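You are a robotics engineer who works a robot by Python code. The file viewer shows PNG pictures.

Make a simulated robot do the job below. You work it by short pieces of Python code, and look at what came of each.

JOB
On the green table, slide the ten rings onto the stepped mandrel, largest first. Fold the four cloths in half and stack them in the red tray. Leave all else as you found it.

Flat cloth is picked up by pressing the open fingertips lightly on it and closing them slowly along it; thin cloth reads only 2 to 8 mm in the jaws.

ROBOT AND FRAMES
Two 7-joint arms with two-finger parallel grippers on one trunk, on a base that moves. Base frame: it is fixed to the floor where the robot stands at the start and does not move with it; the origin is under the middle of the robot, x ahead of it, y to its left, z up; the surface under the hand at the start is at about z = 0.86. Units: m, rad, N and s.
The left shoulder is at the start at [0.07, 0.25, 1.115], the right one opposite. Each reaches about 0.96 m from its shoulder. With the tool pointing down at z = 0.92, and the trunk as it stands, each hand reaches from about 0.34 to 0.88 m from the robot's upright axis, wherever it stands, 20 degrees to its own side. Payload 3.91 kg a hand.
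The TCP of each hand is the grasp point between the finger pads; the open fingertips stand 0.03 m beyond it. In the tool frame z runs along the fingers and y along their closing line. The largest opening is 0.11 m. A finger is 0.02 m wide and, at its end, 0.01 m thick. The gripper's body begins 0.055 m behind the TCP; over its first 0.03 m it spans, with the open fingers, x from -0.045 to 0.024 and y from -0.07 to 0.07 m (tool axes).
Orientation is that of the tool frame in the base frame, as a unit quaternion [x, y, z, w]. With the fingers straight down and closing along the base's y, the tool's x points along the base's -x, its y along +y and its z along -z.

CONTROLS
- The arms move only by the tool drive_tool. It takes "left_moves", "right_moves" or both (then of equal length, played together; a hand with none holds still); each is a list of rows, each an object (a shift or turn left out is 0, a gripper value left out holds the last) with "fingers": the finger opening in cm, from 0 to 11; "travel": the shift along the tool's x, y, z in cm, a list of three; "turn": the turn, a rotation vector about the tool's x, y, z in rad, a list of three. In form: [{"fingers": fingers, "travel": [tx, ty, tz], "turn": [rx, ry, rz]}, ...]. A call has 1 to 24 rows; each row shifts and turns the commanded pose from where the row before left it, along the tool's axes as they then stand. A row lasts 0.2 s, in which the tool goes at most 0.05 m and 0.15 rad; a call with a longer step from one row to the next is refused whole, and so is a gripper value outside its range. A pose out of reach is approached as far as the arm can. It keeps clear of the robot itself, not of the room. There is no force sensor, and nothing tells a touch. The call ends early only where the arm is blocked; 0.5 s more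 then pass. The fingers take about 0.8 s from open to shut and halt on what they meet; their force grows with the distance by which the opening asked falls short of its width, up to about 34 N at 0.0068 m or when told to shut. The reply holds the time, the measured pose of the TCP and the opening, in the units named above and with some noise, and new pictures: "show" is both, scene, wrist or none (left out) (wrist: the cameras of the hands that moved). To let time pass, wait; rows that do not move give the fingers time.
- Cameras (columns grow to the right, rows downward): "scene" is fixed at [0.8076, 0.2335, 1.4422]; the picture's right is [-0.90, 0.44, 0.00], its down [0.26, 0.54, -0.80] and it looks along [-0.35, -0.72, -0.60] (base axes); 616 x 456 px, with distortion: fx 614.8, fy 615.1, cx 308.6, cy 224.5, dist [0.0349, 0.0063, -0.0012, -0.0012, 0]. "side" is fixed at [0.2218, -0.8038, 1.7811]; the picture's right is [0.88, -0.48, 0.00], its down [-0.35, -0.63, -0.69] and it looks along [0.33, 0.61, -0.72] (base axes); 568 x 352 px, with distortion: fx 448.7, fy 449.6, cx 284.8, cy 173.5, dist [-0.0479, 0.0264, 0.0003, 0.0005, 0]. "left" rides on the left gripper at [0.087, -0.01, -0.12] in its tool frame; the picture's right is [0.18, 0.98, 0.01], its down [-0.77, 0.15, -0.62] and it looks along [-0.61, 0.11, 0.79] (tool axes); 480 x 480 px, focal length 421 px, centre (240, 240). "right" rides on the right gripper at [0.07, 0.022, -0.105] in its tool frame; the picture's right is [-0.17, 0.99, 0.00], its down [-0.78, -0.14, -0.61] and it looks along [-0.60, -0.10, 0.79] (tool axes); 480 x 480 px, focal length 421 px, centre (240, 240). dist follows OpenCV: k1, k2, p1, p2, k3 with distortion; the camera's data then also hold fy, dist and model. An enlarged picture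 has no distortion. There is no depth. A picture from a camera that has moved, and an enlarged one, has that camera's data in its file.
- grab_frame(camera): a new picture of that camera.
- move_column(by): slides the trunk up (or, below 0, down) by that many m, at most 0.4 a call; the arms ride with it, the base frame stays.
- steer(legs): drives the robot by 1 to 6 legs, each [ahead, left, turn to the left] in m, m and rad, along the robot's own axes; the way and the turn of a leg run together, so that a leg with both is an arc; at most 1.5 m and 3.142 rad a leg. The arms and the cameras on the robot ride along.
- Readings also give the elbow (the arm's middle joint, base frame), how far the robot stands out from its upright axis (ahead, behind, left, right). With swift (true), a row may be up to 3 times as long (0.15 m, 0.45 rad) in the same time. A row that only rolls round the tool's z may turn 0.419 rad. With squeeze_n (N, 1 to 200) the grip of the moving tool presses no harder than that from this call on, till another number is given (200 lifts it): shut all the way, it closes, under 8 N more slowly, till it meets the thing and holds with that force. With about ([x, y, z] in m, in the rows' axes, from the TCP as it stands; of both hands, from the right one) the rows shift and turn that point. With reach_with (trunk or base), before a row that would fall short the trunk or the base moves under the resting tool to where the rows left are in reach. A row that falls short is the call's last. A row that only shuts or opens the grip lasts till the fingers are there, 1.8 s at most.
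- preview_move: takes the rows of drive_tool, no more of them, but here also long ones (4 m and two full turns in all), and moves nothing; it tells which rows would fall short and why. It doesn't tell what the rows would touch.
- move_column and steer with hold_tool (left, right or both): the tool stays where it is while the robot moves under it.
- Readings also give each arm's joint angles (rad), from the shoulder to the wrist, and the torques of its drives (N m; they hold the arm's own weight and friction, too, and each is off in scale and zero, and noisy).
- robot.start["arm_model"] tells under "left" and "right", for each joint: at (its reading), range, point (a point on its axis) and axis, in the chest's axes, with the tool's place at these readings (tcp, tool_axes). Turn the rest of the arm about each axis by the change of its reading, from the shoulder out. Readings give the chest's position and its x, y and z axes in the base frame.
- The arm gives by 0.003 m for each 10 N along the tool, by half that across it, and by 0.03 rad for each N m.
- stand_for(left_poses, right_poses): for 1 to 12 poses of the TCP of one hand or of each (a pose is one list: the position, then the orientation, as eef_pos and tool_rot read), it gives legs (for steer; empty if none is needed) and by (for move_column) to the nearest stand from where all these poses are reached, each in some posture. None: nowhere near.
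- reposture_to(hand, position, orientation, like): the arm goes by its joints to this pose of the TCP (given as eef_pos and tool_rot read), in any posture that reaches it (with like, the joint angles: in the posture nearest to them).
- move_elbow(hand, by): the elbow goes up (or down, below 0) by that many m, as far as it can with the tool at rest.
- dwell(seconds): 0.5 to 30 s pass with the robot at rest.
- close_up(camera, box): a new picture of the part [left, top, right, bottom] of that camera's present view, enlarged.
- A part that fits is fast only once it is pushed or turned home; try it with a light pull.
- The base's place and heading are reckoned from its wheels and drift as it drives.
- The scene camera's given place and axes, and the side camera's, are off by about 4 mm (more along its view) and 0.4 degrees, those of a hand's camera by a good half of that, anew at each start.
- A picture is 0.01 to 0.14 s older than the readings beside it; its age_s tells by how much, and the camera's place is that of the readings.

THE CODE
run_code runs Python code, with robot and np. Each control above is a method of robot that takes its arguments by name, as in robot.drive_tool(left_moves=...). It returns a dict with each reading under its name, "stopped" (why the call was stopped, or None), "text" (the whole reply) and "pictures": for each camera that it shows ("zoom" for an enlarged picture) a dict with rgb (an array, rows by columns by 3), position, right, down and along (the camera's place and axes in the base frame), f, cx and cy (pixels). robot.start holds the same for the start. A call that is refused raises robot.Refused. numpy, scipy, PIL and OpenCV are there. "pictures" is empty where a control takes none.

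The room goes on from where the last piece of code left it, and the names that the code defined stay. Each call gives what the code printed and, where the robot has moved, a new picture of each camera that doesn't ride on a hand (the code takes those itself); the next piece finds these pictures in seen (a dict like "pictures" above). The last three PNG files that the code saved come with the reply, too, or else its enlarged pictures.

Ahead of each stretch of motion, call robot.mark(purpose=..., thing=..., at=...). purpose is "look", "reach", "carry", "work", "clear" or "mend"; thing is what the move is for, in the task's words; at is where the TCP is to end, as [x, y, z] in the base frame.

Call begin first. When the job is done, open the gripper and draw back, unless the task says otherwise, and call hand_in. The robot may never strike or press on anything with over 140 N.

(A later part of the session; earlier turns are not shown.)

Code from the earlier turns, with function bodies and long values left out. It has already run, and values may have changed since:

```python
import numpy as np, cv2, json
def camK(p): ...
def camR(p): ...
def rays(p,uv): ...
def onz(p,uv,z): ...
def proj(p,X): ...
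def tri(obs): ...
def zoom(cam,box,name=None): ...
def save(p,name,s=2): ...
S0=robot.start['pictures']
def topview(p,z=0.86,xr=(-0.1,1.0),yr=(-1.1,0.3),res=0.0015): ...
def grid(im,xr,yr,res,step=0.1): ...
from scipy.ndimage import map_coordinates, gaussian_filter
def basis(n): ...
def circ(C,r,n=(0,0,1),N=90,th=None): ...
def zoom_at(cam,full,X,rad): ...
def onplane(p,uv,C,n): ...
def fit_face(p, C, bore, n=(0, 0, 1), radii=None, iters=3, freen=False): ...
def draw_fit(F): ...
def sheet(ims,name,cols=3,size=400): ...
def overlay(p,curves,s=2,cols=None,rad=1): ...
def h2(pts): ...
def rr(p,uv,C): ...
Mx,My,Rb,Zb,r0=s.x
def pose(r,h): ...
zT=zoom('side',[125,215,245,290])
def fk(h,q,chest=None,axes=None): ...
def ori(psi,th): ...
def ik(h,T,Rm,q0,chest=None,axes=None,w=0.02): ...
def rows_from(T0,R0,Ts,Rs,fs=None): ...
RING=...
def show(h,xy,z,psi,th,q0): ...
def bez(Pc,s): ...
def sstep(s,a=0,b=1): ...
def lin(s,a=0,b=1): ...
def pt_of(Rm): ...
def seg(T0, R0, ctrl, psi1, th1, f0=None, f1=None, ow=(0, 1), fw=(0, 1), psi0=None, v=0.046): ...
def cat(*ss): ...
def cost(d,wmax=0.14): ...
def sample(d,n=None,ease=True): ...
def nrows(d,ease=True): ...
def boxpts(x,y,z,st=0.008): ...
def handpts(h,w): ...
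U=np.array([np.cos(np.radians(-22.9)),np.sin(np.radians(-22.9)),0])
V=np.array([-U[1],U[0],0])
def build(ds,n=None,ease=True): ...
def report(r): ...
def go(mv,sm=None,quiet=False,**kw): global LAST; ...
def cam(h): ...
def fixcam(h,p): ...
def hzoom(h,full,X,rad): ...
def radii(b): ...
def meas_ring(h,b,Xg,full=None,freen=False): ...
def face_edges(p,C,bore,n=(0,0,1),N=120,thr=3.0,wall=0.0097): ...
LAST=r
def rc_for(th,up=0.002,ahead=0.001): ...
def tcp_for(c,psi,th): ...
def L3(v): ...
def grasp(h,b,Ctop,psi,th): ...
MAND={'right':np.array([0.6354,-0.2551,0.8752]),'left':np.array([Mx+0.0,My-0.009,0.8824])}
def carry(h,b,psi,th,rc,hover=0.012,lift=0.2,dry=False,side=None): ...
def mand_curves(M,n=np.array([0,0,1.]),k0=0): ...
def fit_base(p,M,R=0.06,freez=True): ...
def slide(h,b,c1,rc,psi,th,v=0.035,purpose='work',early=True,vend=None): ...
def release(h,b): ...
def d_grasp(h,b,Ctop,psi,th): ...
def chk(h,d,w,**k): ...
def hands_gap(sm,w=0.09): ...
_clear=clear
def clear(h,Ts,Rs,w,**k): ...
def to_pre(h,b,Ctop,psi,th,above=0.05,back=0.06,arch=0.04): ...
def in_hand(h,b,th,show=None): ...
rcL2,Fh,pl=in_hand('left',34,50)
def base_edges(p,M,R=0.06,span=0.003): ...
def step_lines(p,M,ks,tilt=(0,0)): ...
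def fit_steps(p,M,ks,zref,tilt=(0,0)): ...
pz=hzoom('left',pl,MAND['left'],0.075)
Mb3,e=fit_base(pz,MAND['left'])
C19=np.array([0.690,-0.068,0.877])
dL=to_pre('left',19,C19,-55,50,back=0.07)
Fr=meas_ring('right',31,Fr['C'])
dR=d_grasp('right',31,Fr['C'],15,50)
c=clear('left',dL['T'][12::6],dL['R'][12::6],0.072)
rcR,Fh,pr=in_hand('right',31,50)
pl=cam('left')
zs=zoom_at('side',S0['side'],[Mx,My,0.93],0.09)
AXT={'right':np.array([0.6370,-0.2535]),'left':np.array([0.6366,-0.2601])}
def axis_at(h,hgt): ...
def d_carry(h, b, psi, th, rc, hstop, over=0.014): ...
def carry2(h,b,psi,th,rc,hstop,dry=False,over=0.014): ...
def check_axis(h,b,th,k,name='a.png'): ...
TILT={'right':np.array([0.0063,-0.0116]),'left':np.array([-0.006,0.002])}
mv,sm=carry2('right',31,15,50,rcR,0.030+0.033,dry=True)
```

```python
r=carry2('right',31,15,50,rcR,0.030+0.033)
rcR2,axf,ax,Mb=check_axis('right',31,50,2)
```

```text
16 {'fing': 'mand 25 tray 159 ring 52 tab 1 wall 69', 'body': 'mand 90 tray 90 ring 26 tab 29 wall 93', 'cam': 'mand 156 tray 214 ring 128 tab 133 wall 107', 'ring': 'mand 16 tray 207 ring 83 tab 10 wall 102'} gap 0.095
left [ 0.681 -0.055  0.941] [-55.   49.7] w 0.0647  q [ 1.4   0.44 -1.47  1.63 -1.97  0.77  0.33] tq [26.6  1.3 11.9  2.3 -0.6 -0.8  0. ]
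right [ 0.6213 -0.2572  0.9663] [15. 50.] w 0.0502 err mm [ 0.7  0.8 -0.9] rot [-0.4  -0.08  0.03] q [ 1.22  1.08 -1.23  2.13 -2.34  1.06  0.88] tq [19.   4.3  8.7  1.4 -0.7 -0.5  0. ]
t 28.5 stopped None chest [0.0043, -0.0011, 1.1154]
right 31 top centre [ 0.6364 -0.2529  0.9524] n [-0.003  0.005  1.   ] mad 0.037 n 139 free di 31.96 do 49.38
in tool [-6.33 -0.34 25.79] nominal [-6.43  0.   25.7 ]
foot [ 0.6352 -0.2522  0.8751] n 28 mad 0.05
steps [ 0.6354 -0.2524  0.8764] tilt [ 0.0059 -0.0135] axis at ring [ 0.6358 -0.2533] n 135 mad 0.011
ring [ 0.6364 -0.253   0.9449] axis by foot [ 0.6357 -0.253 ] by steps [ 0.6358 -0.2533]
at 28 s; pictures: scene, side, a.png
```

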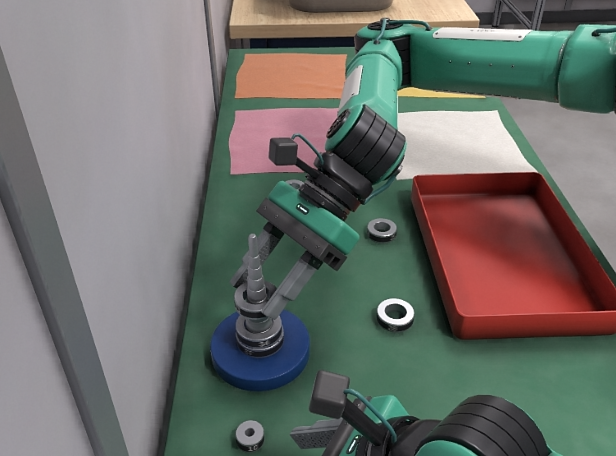

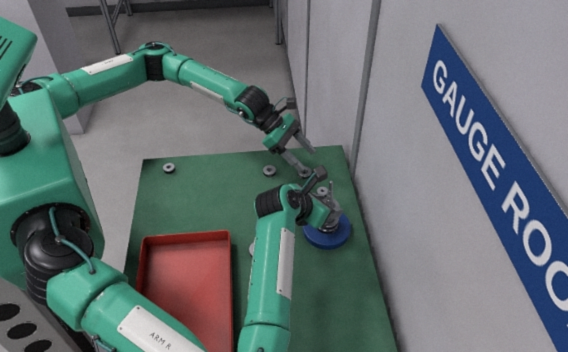

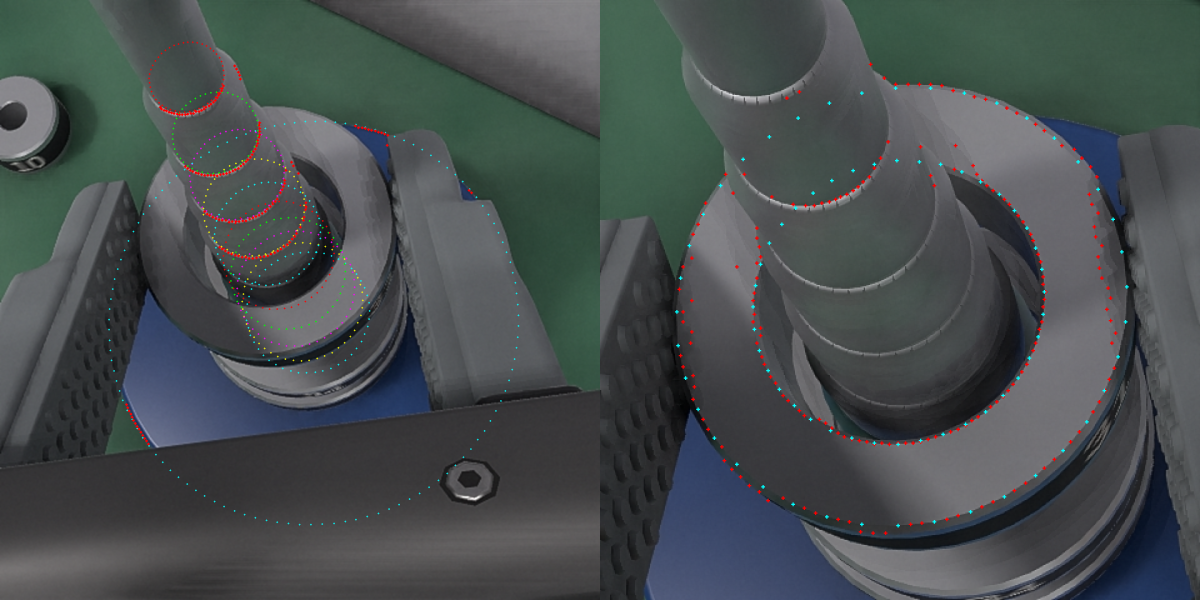

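```python
MAND['right'][2]=0.8755
r=slide('right',31,[0.6353,-0.2531,0.8755+0.0375],rcR2,15,50,v=0.011)
zs=zoom_at('scene',S0['scene'],[Mx,My,0.92],0.07)
zt=zoom('scene',[400,160,616,350])
sheet([zs['rgb']],'a.png',cols=1,size=700);save(zt,'b.png',2)
```

```text
left [ 0.681  -0.0548  0.9413] [-55.   49.7] w 0.0647  q [ 1.4   0.44 -1.47  1.63 -1.97  0.77  0.33] tq [26.1  0.6 11.5  2.  -0.7 -0.8  0. ]
right [ 0.6201 -0.2581  0.9353] [15.1 50.3] w 0.0502 err mm [-0.1 -0.6  0.9] rot [ 0.24 -0.25  0.07] q [ 1.17  1.09 -1.26  2.12 -2.41  1.    0.92] tq [18.2  4.7  8.2  1.6 -0.7 -0.3 -0.1]
t 29.7 stopped None chest [0.0043, -0.0011, 1.116]
at 30 s; pictures: scene, side, a.png, b.png
```

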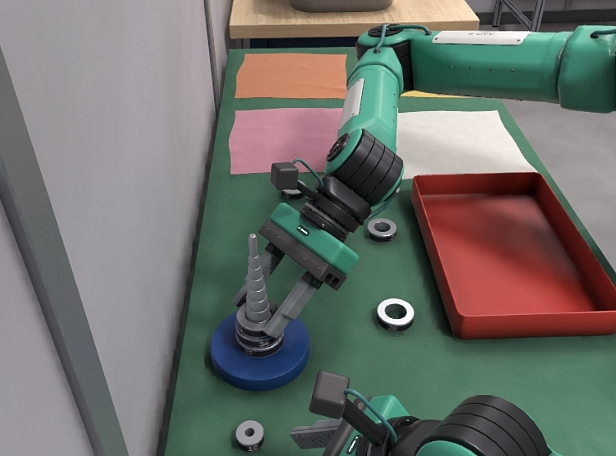

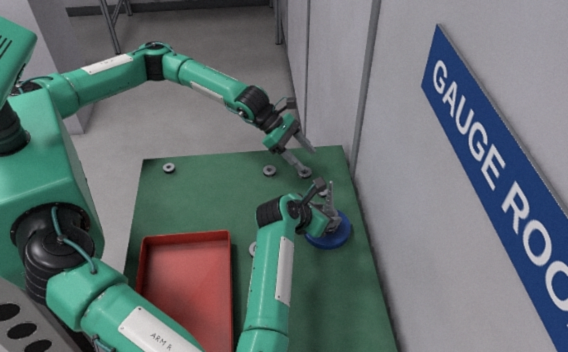

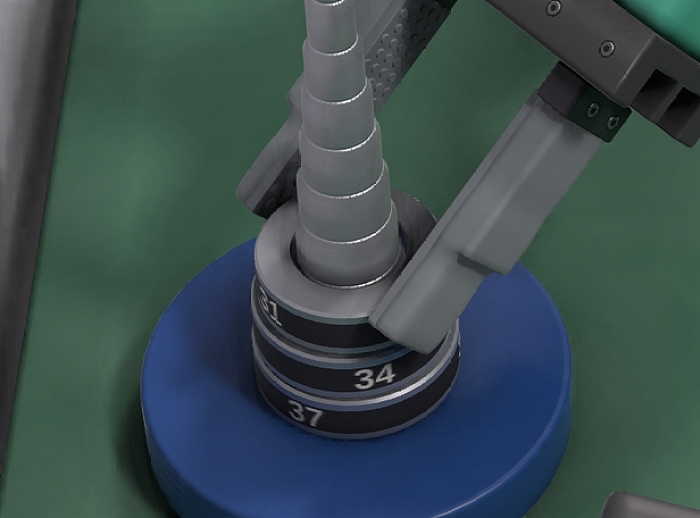

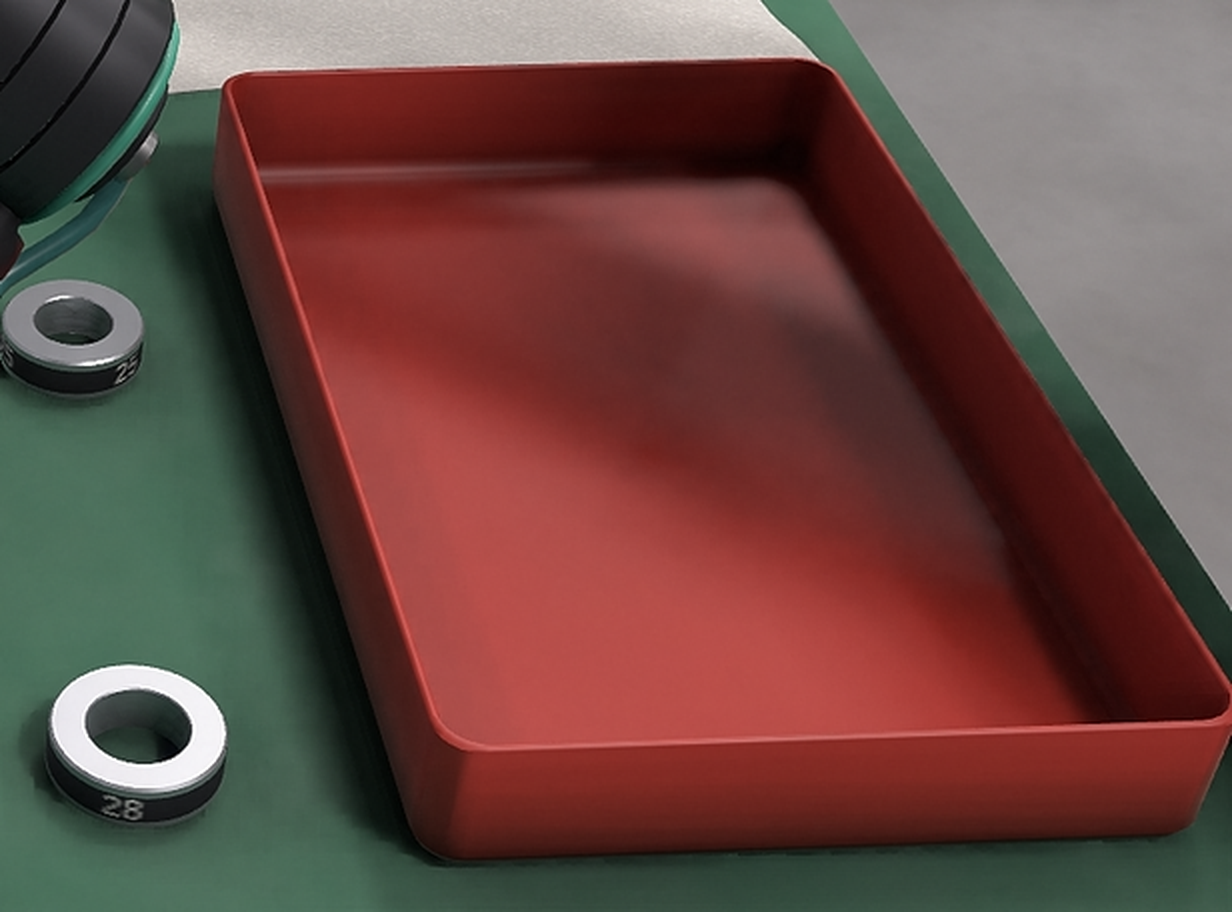

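```python
def uv_(X): X=np.atleast_2d(X);return np.c_[X@U,X@V].round(4)
for z in(0.90,0.905,0.91):
    print(z,'scene',uv_(onz(zt,h2([(500,748),(1180,722)]),z)).ravel(),'side',uv_(onz(zT,h2([(230,197),(930,141)]),z)).ravel())
ZR=0.906
print('far wall',uv_(onz(zt,h2([(226,100),(325,400),(430,715)]),ZR)).ravel())
print('near wall',uv_(onz(zt,h2([(840,75),(1030,370),(1228,680)]),ZR)).ravel())
print('right end',uv_(onz(zt,h2([(260,72),(790,60)]),ZR)).ravel())
for b,uv in[(28,(138,724)),(25,(74,318))]:
    F=fit_face(zt,onz(zt,h2([uv])[0],0.874),b/1000);print(b,F['C'].round(4),uv_(F['C']));RING[b]=tuple(F['C'][:2])
RING[22]=(0.4553,-0.5493);RING[19]=(0.688,-0.057);RING[16]=(0.603,-0.002);RING[10]=(0.6939,-0.1429)
```

```text
0.9 scene [0.4269 0.0081 0.2499 0.0082] side [0.2536 0.0139 0.4342 0.0138]
0.905 scene [0.4289 0.0129 0.2536 0.013 ] side [0.2551 0.0101 0.4346 0.01  ]
0.91 scene [0.431  0.0177 0.2573 0.0178] side [0.2566 0.0063 0.4351 0.0062]
far wall [ 0.4417 -0.2859  0.4432 -0.1268  0.4441  0.0014]
near wall [ 0.2324 -0.2903  0.2337 -0.1297  0.2351 -0.0003]
right end [ 0.427  -0.3025  0.246  -0.3004]
28 [ 0.4589 -0.227   0.874 ] [[ 0.5111 -0.0305]]
25 [ 0.3807 -0.3887  0.874 ] [[ 0.502  -0.2099]]
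at 30 s; pictures: none, as the robot has not moved
```

```python
TRAY=dict(u=(0.230,0.446),v=(-0.307,0.014),z=0.905)
for b,k in((28,3),(25,4),(22,5)):
    for th in(35,40,45,50):
        out=[]
        for psi in(-20,0,15,35,50,65):
            G=tcp_for([*RING[b],0.8665],psi,th);c=_clear('right',[G],[ori(psi,th)],b/1000+0.02+0.014,skip=(b,))
            out.append('%d: f%s b%s r%s'%(psi,c['fing'].split()[3],c['body'].split()[3],c['body'].split()[5]))
        G=tcp_for([Mx,My,0.8796+0.015*k+0.0075],15,th);c=_clear('right',[G],[ori(15,th)],0.05,skip=(b,))
        print(b,th,out,'| mand body',c['body'].split()[1],'cam',c['cam'].split()[1])
```

```text
28 35 ['-20: f26 b6 r106', '0: f15 b6 r86', '15: f10 b6 r82', '35: f9 b6 r85', '50: f11 b15 r84', '65: f17 b18 r87'] | mand body 14 cam 30
28 40 ['-20: f20 b0 r105', '0: f10 b0 r82', '15: f6 b0 r76', '35: f5 b0 r78', '50: f9 b12 r75', '65: f17 b12 r78'] | mand body 21 cam 32
28 45 ['-20: f13 b0 r104', '0: f5 b0 r79', '15: f2 b0 r70', '35: f2 b0 r70', '50: f7 b6 r65', '65: f16 b6 r68'] | mand body 29 cam 37
28 50 ['-20: f6 b0 r104', '0: f0 b0 r76', '15: f0 b0 r65', '35: f0 b0 r62', '50: f4 b0 r54', '65: f16 b0 r57'] | mand body 36 cam 43
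25 35 ['-20: f19 b6 r117', '0: f9 b6 r134', '15: f3 b6 r121', '35: f1 b6 r100', '50: f3 b7 r86', '65: f9 b18 r81'] | mand body 15 cam 44
25 40 ['-20: f13 b0 r118', '0: f4 b0 r137', '15: f0 b0 r123', '35: f0 b0 r98', '50: f2 b4 r82', '65: f9 b12 r75'] | mand body 23 cam 45
25 45 ['-20: f7 b0 r119', '0: f0 b0 r141', '15: f0 b0 r124', '35: f0 b0 r97', '50: f0 b1 r79', '65: f9 b6 r69'] | mand body 30 cam 48
25 50 ['-20: f1 b0 r119', '0: f0 b0 r144', '15: f0 b0 r125', '35: f0 b0 r97', '50: f0 b0 r76', '65: f9 b0 r64'] | mand body 37 cam 53
22 35 ['-20: f139 b93 r80', '0: f128 b98 r85', '15: f126 b95 r99', '35: f133 b104 r120', '50: f141 b119 r133', '65: f144 b131 r133'] | mand body 16 cam 58
22 40 ['-20: f132 b80 r74', '0: f122 b87 r81', '15: f121 b87 r97', '35: f131 b102 r122', '50: f141 b119 r136', '65: f145 b132 r139'] | mand body 23 cam 59
22 45 ['-20: f126 b64 r67', '0: f116 b75 r78', '15: f116 b80 r96', '35: f129 b101 r123', '50: f141 b119 r139', '65: f145 b134 r144'] | mand body 31 cam 61
22 50 ['-20: f121 b48 r61', '0: f111 b64 r75', '15: f113 b74 r95', '35: f128 b100 r124', '50: f141 b119 r143', '65: f145 b136 r148'] | mand body 38 cam 64
at 30 s; pictures: none, as the robot has not moved
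```

```python
OFFR=np.array([-0.0014,-0.0025,-0.0046])
release('right',31)
C28=np.r_[RING[28],0.874]+OFFR
def move1(h,d,purpose,thing,w,skip=(),extra=None,minm=4,**kw):
    mv,sm=build({h:d});c=clear(h,d['T'][12::6],d['R'][12::6],w,skip=skip);print(len(mv[h+'_moves']),c,'gap',hands_gap(sm))
    pv=robot.preview_move(**mv)['text'];assert 'every row is in reach' in pv,pv
    for k in c:
        s=c[k].split();assert int(s[1])>=minm and int(s[3])>=4 and int(s[5])>=4 and int(s[9])>=15,k
    if extra: mv[h+'_moves']+=extra
    robot.mark(purpose=purpose,thing=thing,at=L3(sm[h][0][-1]))
    return go(mv,sm,**kw)
r=move1('right',to_pre('right',28,C28,66,38,above=0.06),'reach','ring 28',0.072)
pr=cam('right');Fr=meas_ring('right',28,C28,pr)
sheet([pr['rgb'],draw_fit(Fr)],'a.png',cols=2,size=600)
```

```text
9 {'fing': 'mand 9 tray 26 ring 48 tab 56 wall 71', 'body': 'mand 41 tray 70 ring 87 tab 83 wall 100', 'cam': 'mand 43 tray 176 ring 187 tab 188 wall 114'} gap 0.105
left [ 0.6809 -0.055   0.941 ] [-55.   49.7] w 0.0647  q [ 1.4   0.44 -1.47  1.63 -1.97  0.77  0.33] tq [27.   0.7 11.9  2.3 -0.6 -0.8  0. ]
right [ 0.4532 -0.2372  0.9455] [65.7 38. ] w 0.0733 err mm [-0.4  1.  -0.7] rot [-0.02 -0.09 -0.3 ] q [ 1.25  1.34 -1.28  2.32 -1.5   0.95 -0.22] tq [12.6  4.5  7.8  0.7  0.1 -0.4 -0. ]
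t 32.7 stopped None chest [0.0039, -0.0013, 1.1155]
right 28 top centre [ 0.4555 -0.2305  0.8704] n [0. 0. 1.] mad 0.020 n 240 free di 28.97 do 46.39
at 33 s; pictures: scene, side, a.png
```

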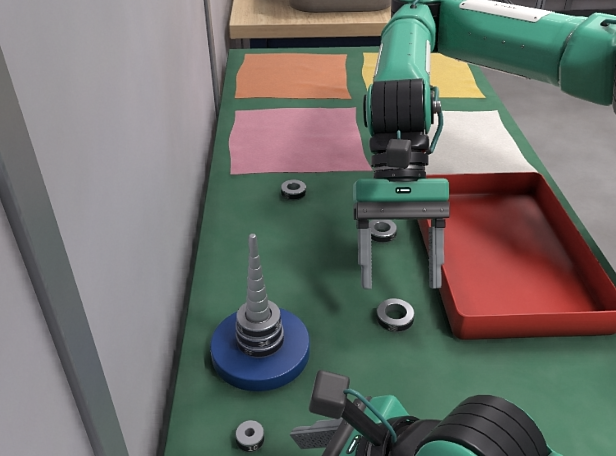

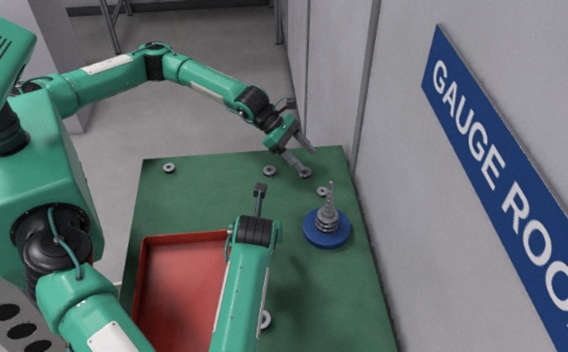

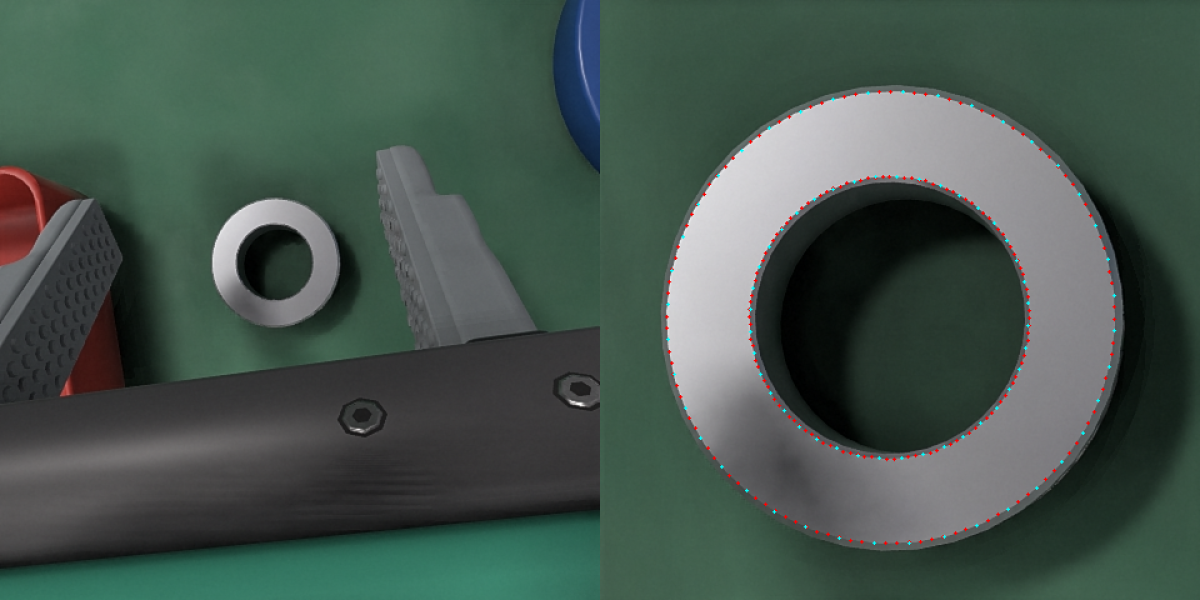

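```python
def d_grasp(h,b,Ctop,psi,th):
    T0,R0_=pose(LAST,h);G=tcp_for(np.array(Ctop)-[0,0,0.0075],psi,th)
    w0=LAST[h+'_grip_width']*100;w1=b/10+2+1.3
    return seg(T0,R0_,[G+[0,0,0.03],G],psi,th,w0,min(w0,w1),ow=(0,0.5),fw=(0,0.5),v=0.022)
def grasp(h,b,Ctop,psi,th):
    r=move1(h,d_grasp(h,b,Ctop,psi,th),'reach',f'ring {b}',b/1000+0.034,skip=(b,),extra=[{'fingers':b/10+1.0}])
    rc,F,p=in_hand(h,b,th);sheet([p['rgb'],draw_fit(F)],'a.png',cols=2,size=480);return rc
rcR=grasp('right',28,Fr['C'],66,38)
mv,sm=carry2('right',28,45,38,rcR,0.045+0.048,dry=True)
```

```text
4 {'fing': 'mand 76 tray 18 ring 117 tab 3 wall 231', 'body': 'mand 116 tray 15 ring 79 tab 48 wall 209', 'cam': 'mand 138 tray 124 ring 181 tab 143 wall 233'} gap 0.191
left [ 0.681  -0.0549  0.941 ] [-55.   49.7] w 0.0647  q [ 1.4   0.44 -1.47  1.63 -1.97  0.77  0.33] tq [26.6  0.6 11.8  2.4 -0.6 -0.7  0.1]
right [ 0.4525 -0.2403  0.8876] [65.9 37.9] w 0.0462 err mm [ 0.9 -1.   0.4] rot [ 0.01  0.19 -0.11] q [ 1.13  1.34 -1.34  2.3  -1.61  0.85 -0.26] tq [13.3  6.2  7.2  2.4 -0.  -0.6  0.1]
t 34.4 stopped None chest [0.0039, -0.0011, 1.1155]
right 28 top centre [ 0.4558 -0.2307  0.8704] n [ 0.012 -0.012  1.   ] mad 0.021 n 187 free di 29.02 do 46.47
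in tool [-7.15 -1.   25.73] nominal [-7.4   0.   25.05]
14 {'fing': 'mand 23 tray 26 ring 116 tab 3 wall 64', 'body': 'mand 94 tray 16 ring 79 tab 48 wall 46', 'cam': 'mand 137 tray 126 ring 181 tab 143 wall 65', 'ring': 'mand 17 tray 40 ring 129 tab 11 wall 101'} gap 0.118
every row is in reach
at 34 s; pictures: scene, side, a.png
```

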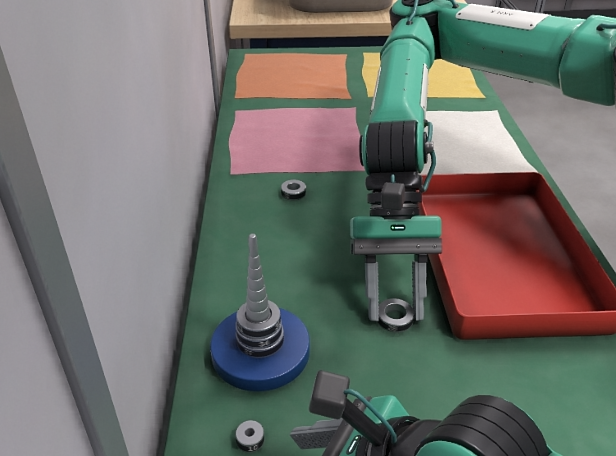

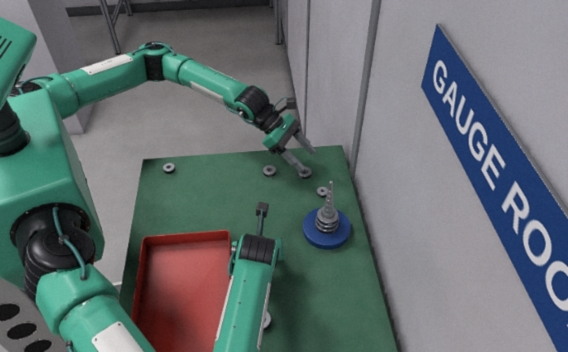

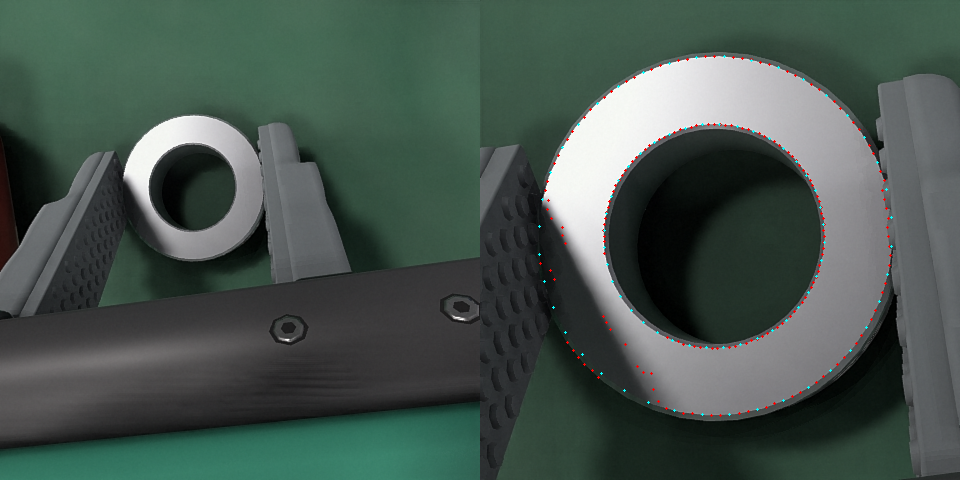

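```python
rcR[1]=-0.0005
r=carry2('right',28,35,38,rcR,0.045+0.048)
rcR2,axf,ax,Mb=check_axis('right',28,38,3)
```

```text
14 {'fing': 'mand 24 tray 26 ring 116 tab 3 wall 65', 'body': 'mand 94 tray 16 ring 79 tab 48 wall 56', 'cam': 'mand 137 tray 126 ring 181 tab 143 wall 70', 'ring': 'mand 17 tray 40 ring 129 tab 11 wall 101'} gap 0.112
left [ 0.6812 -0.0549  0.9409] [-55.   49.7] w 0.0647  q [ 1.4   0.44 -1.47  1.63 -1.97  0.77  0.33] tq [26.6  0.6 11.9  2.5 -0.6 -0.7  0. ]
right [ 0.6272 -0.2577  1.0017] [35.3 38.2] w 0.0462 err mm [-0.7  1.8  1. ] rot [-0.02 -0.24  0.32] q [ 1.39  1.06 -1.24  1.96 -1.77  1.12  0.28] tq [21.4  0.7  9.5  0.8 -0.4 -0.6  0. ]
t 38.1 stopped None chest [0.0047, -0.0013, 1.1147]
right 28 top centre [ 0.6349 -0.2515  0.9845] n [ 0.003 -0.013  1.   ] mad 0.022 n 175 free di 29.01 do 46.43
in tool [-7.51 -0.74 25.51] nominal [-7.4   0.   25.05]
foot [ 0.6347 -0.2528  0.8747] n 131 mad 0.06
steps [ 0.6383 -0.2537  0.8749] tilt [-0.0149 -0.0137] axis at ring [ 0.6368 -0.2551] n 12 mad 0.341
ring [ 0.6349 -0.2514  0.977 ] axis by foot [ 0.6353 -0.2539] by steps [ 0.6368 -0.2551]
at 38 s; pictures: scene, side, a.png
```

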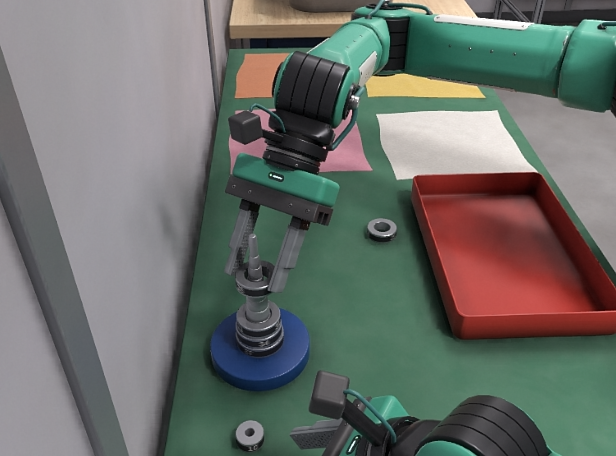

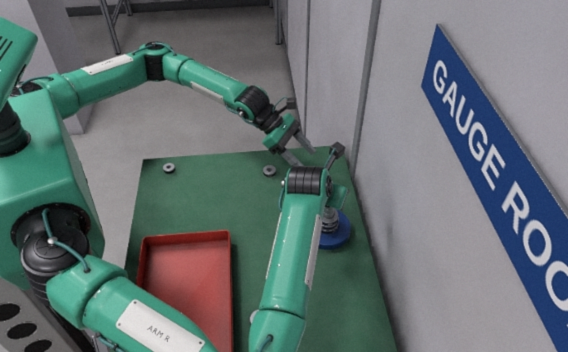

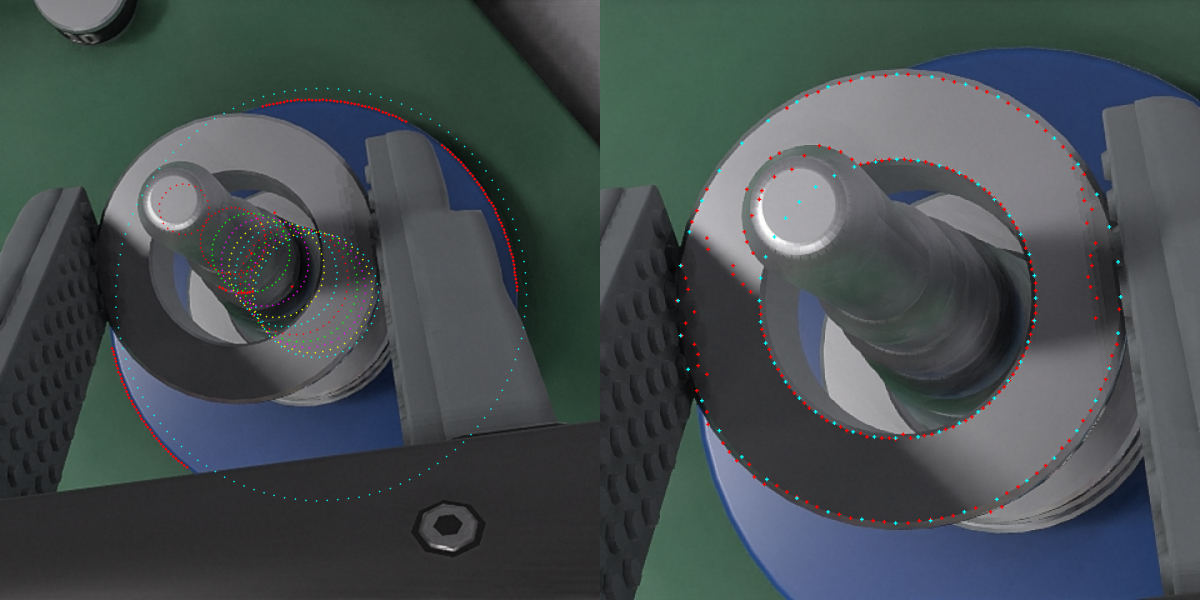

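```python
def fit_tip(h,full,X0,span=0.003):
    p=hzoom(h,full,X0,0.012);im=gaussian_filter(p['rgb'].astype(float).mean(2),1.2);gy,gx=np.gradient(im)
    th_=np.linspace(0,2*np.pi,72,endpoint=False);c0=proj(p,X0);best=(-1,)
    sc=np.linalg.norm(proj(p,X0+[0.001,0,0])-c0)
    for r in(0.0025,0.00265,0.0028,0.0031,0.00325):
        off=proj(p,circ(X0,r,th=th_))-c0;nr=off/np.linalg.norm(off,axis=1)[:,None]
        g=np.arange(-span*1000*sc,span*1000*sc+1,1.0);A,B=np.meshgrid(g,g);S=np.zeros(A.shape)
        for o,n_ in zip(off,nr):
            cc=[c0[1]+B+o[1],c0[0]+A+o[0]]
            S+=np.minimum(np.abs(map_coordinates(gx,cc,order=1)*n_[0]+map_coordinates(gy,cc,order=1)*n_[1]),1.5)
        j=np.unravel_index(np.argmax(S),S.shape)
        if S[j]>best[0]: best=(S[j],r,c0+[A[j],B[j]])
    X=onz(p,best[2],X0[2]-(0.0004 if best[1]>0.003 else 0));print('tip',X.round(4),'r',best[1],'score %.0f'%best[0])
    q=dict(p);q['rgb']=np.clip(p['rgb']*1.4,0,255).astype(np.uint8)
    return X,overlay(q,[circ(X,best[1],N=36)])
def check_axis(h,b,th,name='a.png'):
    rc,F,p=in_hand(h,b,th);zc=F['C'][2]-0.0075
    pz=hzoom(h,p,MAND[h]+[0,0,0.02],0.08)
    try: Mb,e=fit_base(pz,MAND[h])
    except Exception as ex: print('no foot');Mb=MAND[h];e=[]
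    tip,imt=fit_tip(h,p,np.r_[Mb[:2]+TILT[h]*0.162,Mb[2]+0.162])
    tl=(tip[:2]-Mb[:2])/0.162;cen=F['C']-0.0075*F['n']
    print('ring',cen.round(4),'tilt',tl.round(4),'axis at ring',(Mb[:2]+tl*(zc-Mb[2])).round(4))
    im=overlay(pz,mand_curves(Mb,np.r_[tl,1]))
    for q in list(e): cv2.circle(im,tuple(np.round(q*2+0.5).astype(int)),2,(255,0,0),-1)
    sheet([im,draw_fit(F),imt],name,cols=3,size=480)
    return rc,Mb,tl,zc
rcR2,Mb,tl,zc=check_axis('right',28,38)
```

```text
right 28 top centre [ 0.6349 -0.2515  0.9845] n [ 0.003 -0.014  1.   ] mad 0.022 n 175 free di 29.01 do 46.43
in tool [-7.51 -0.74 25.5 ] nominal [-7.4   0.   25.05]
foot [ 0.6347 -0.2528  0.8747] n 131 mad 0.06
tip [ 0.6364 -0.2544  1.0363] r 0.00325 score 107
ring [ 0.6349 -0.2514  0.977 ] tilt [ 0.0109 -0.0099] axis at ring [ 0.6358 -0.2538]
at 38 s; pictures: a.png
```

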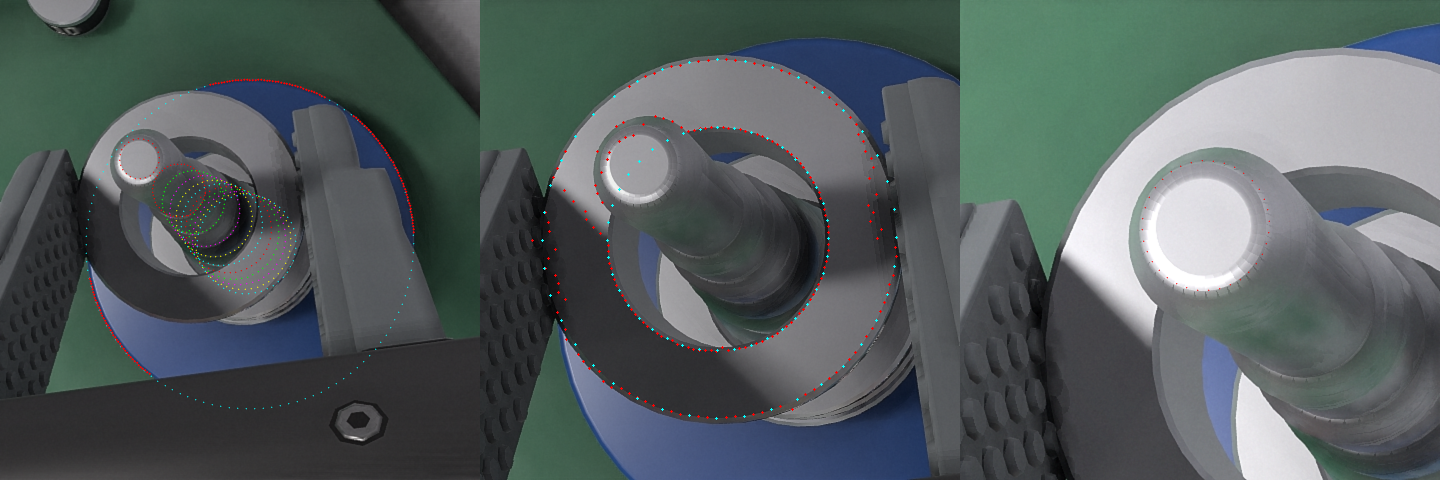

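```python
r=slide('right',28,[0.6351,-0.2535+0.0006,0.8752+0.0525],rcR2,35,38,v=0.02,vend=0.009)
T,Rm=pose(LAST,'right');print('ring now',(T+Rm@rcR2).round(4))
zs=zoom_at('scene',S0['scene'],[Mx,My,0.93],0.07)
pr=cam('right');pz=hzoom('right',pr,MAND['right']+[0,0,0.05],0.06)
sheet([zs['rgb'],pz['rgb']],'a.png',cols=2,size=600)
```

```text
left [ 0.6811 -0.0551  0.941 ] [-55.   49.7] w 0.0647  q [ 1.4   0.44 -1.47  1.63 -1.97  0.77  0.33] tq [26.4  1.4 11.7  2.2 -0.6 -0.7  0.1]
right [ 0.6274 -0.2598  0.9531] [34.7 37.8] w 0.0462 err mm [-0.1 -0.7  0.7] rot [-0.49 -0.05 -0.35] q [ 1.34  1.07 -1.3   1.96 -1.85  1.03  0.3 ] tq [19.9  0.4  8.6  1.8  0.  -0.8  0. ]
t 39.5 stopped None chest [0.0046, -0.0016, 1.1141]
ring now [ 0.635  -0.2538  0.9283]
at 40 s; pictures: scene, side, a.png
```

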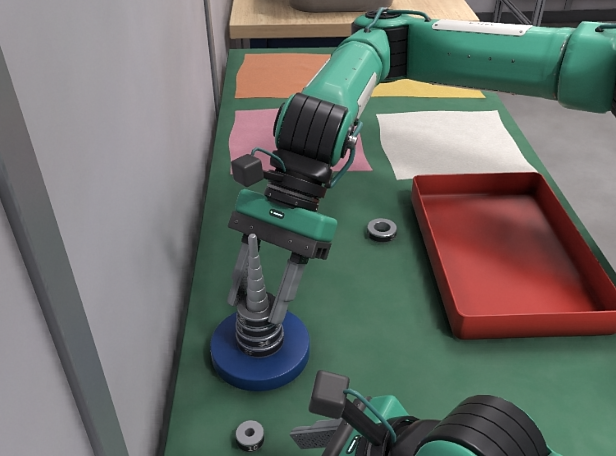

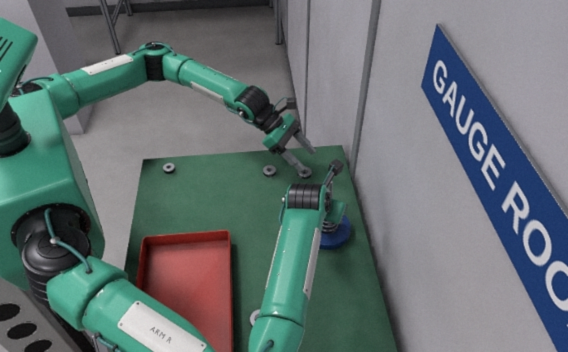

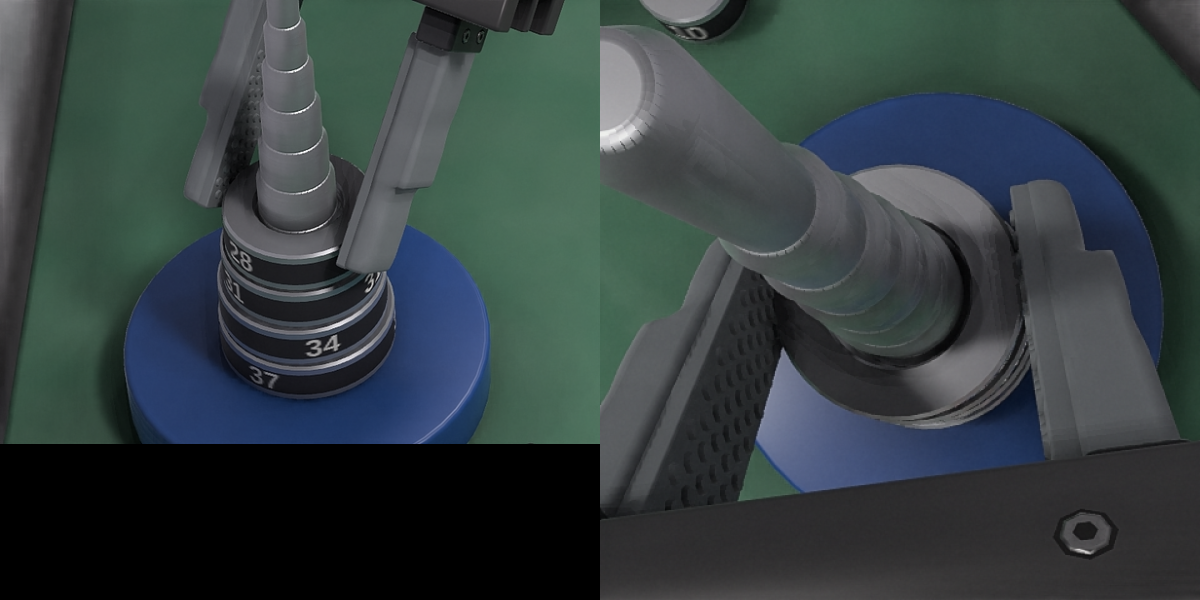

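```python
release('right',28)
C25=np.r_[RING[25],0.874]+[-0.003,-0.003,-0.004]
r=move1('right',to_pre('right',25,C25,66,38,above=0.06),'reach','ring 25',0.069)
pr=cam('right');Fr=meas_ring('right',25,C25,pr)
sheet([pr['rgb'],draw_fit(Fr)],'a.png',cols=2,size=600)
```

```text
8 {'fing': 'mand 9 tray 20 ring 49 tab 62 wall 62', 'body': 'mand 25 tray 66 ring 110 tab 108 wall 62', 'cam': 'mand 36 tray 172 ring 188 tab 202 wall 77'} gap 0.12
left [ 0.6812 -0.0547  0.9408] [-54.9  49.7] w 0.0647  q [ 1.4   0.44 -1.47  1.63 -1.97  0.77  0.33] tq [27.2  0.9 11.7  2.9 -0.7 -0.7  0.1]
right [ 0.3743 -0.4012  0.947 ] [66.1 38.4] w 0.0711 err mm [ 0.5 -0.7  0.2] rot [0.47 0.01 0.14] q [ 1.25  1.86 -1.37  2.27 -1.04  0.97 -0.93] tq [ 4.   5.   7.6  0.2  0.3 -0.3  0. ]
t 42.3 stopped None chest [0.0033, -0.0014, 1.1142]
right 25 top centre [ 0.379  -0.3935  0.8703] n [0. 0. 1.] mad 0.021 n 231 free di 25.96 do 43.39
at 42 s; pictures: scene, side, a.png
```

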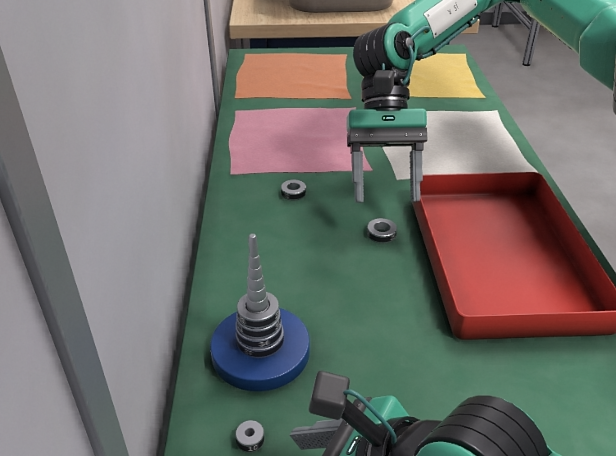

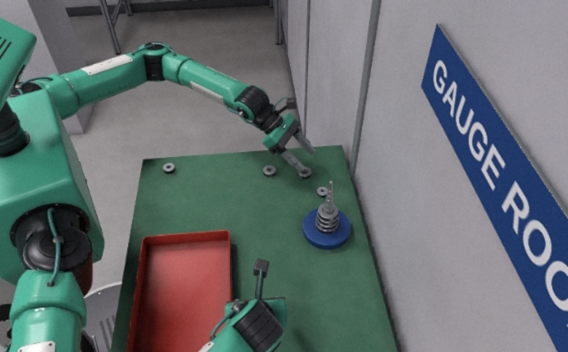

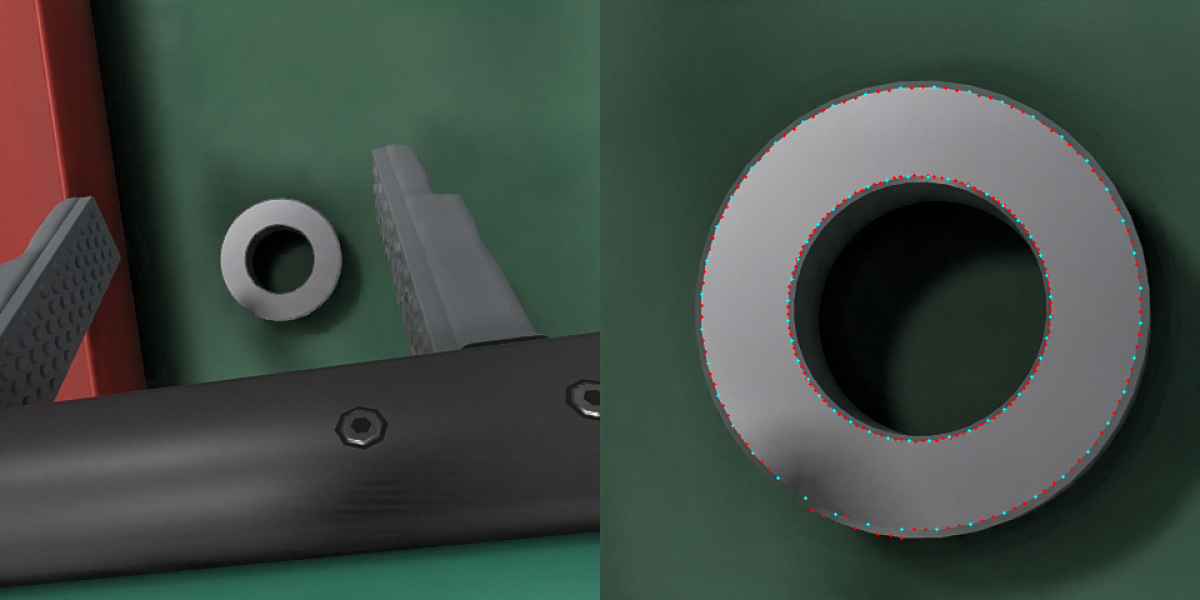

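```python
rcR=grasp('right',25,Fr['C'],66,38)
assert abs(LAST['right_grip_width']-0.044)<0.003 and np.linalg.norm(rcR-rc_for(38))<0.003
rcR[1]=-0.0007
MAND['right'][:2]=[0.6343,-0.2533];AXT['right']=np.array([0.6369,-0.2543])
r=carry2('right',25,35,38,rcR,0.060+0.048)
rcR2,Mb,tl,zc=check_axis('right',25,38)
```

```text
4 {'fing': 'mand 195 tray 12 ring 99 tab 2 wall 240', 'body': 'mand 266 tray 15 ring 74 tab 48 wall 216', 'cam': 'mand 267 tray 120 ring 171 tab 143 wall 240'} gap 0.366
left [ 0.681  -0.0548  0.9409] [-55.   49.7] w 0.0647  q [ 1.4   0.44 -1.47  1.63 -1.97  0.77  0.33] tq [26.9  0.6 12.2  2.6 -0.5 -0.7  0. ]
right [ 0.3745 -0.4027  0.887 ] [65.9 37.4] w 0.0431 err mm [-0.6 -0.5 -0.1] rot [-0.49  0.29 -0.11] q [ 1.16  1.82 -1.47  2.25 -1.12  0.83 -0.99] tq [ 4.1  7.2  6.8  2.   0.3 -0.2  0.1]
t 43.9 stopped None chest [0.0033, -0.0015, 1.1142]
right 25 top centre [ 0.3778 -0.3933  0.8706] n [ 0.019 -0.014  1.   ] mad 0.024 n 195 free di 26.03 do 43.46
in tool [-6.63 -0.95 25.03] nominal [-7.4   0.   25.05]
16 {'fing': 'mand 22 tray 19 ring 104 tab 2 wall 66', 'body': 'mand 93 tray 15 ring 74 tab 48 wall 56', 'cam': 'mand 157 tray 120 ring 171 tab 143 wall 70', 'ring': 'mand 16 tray 33 ring 129 tab 11 wall 101'} gap 0.119
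left [ 0.6809 -0.0547  0.9411] [-55.   49.7] w 0.0647  q [ 1.4   0.44 -1.47  1.63 -1.97  0.77  0.33] tq [26.8  1.5 11.8  2.  -0.6 -0.8  0. ]
right [ 0.6273 -0.2596  1.016 ] [35.  38.1] w 0.0431 err mm [-0.7  0.8  1.2] rot [-0.06 -0.22  0.05] q [ 1.36  1.05 -1.17  1.95 -1.77  1.17  0.28] tq [21.4  1.2  9.3  0.6 -0.2 -0.6  0. ]
t 47.6 stopped None chest [0.0047, -0.0011, 1.116]
right 25 top centre [ 0.6351 -0.2535  0.9995] n [ 0.005 -0.023  1.   ] mad 0.026 n 180 free di 26.03 do 43.46
in tool [-7.03 -0.77 25.01] nominal [-7.4   0.   25.05]
foot [ 0.6348 -0.2526  0.8746] n 124 mad 0.05
tip [ 0.6363 -0.2541  1.0366] r 0.00265 score 108
ring [ 0.635  -0.2533  0.992 ] tilt [ 0.0089 -0.0093] axis at ring [ 0.6359 -0.2537]
at 48 s; pictures: scene, side, a.png
```

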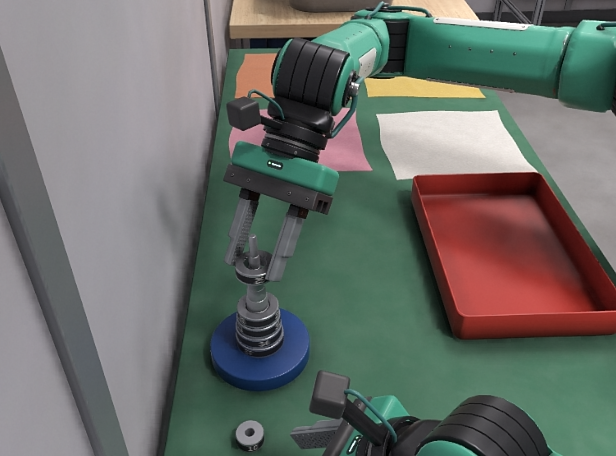

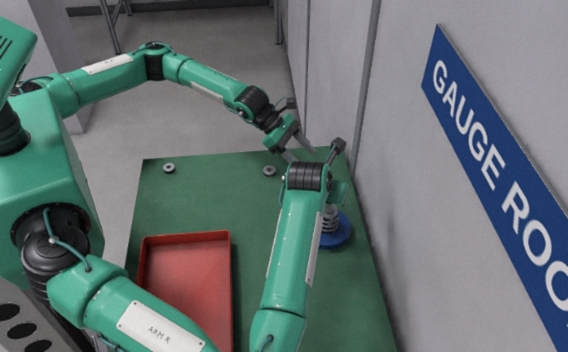

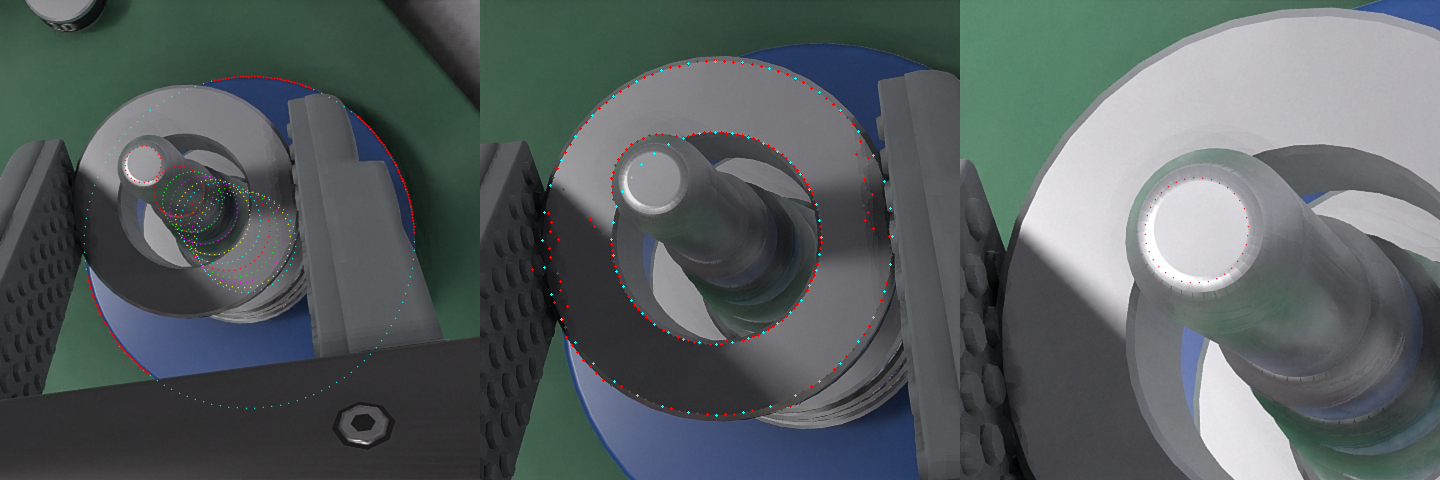

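```python
def seat(h,b,k,xy,rc,psi,th,zf):
    r=slide(h,b,[xy[0],xy[1],zf+0.015*k+0.0075],rc,psi,th,v=0.02,vend=0.009)
    T,Rm=pose(LAST,h);print('ring now',(T+Rm@rc).round(4))
    zs=zoom_at('scene' if h=='right' else 'side',S0['scene' if h=='right' else 'side'],[Mx,My,0.95],0.09)
    p=cam(h);pz=hzoom(h,p,MAND[h]+[0,0,0.015*k],0.06)
    sheet([zs['rgb'],pz['rgb']],'a.png',cols=2,size=600)
seat('right',25,4,[0.6352,-0.2533],rcR2,35,38,0.8751)
```

```text
left [ 0.6808 -0.0547  0.9412] [-55.   49.7] w 0.0647  q [ 1.4   0.44 -1.47  1.63 -1.97  0.77  0.33] tq [26.2  1.  11.9  2.  -0.6 -0.7 -0. ]
right [ 0.628  -0.2603  0.9673] [35. 38.] w 0.0431 err mm [ 0.4 -0.7  0.7] rot [0.21 0.13 0.04] q [ 1.28  1.06 -1.19  1.96 -1.83  1.09  0.27] tq [18.9  1.6  8.   2.  -0.  -0.4  0.1]
t 49.0 stopped None chest [0.0046, -0.0011, 1.116]
ring now [ 0.6356 -0.2539  0.9433]
at 49 s; pictures: scene, side, a.png
```

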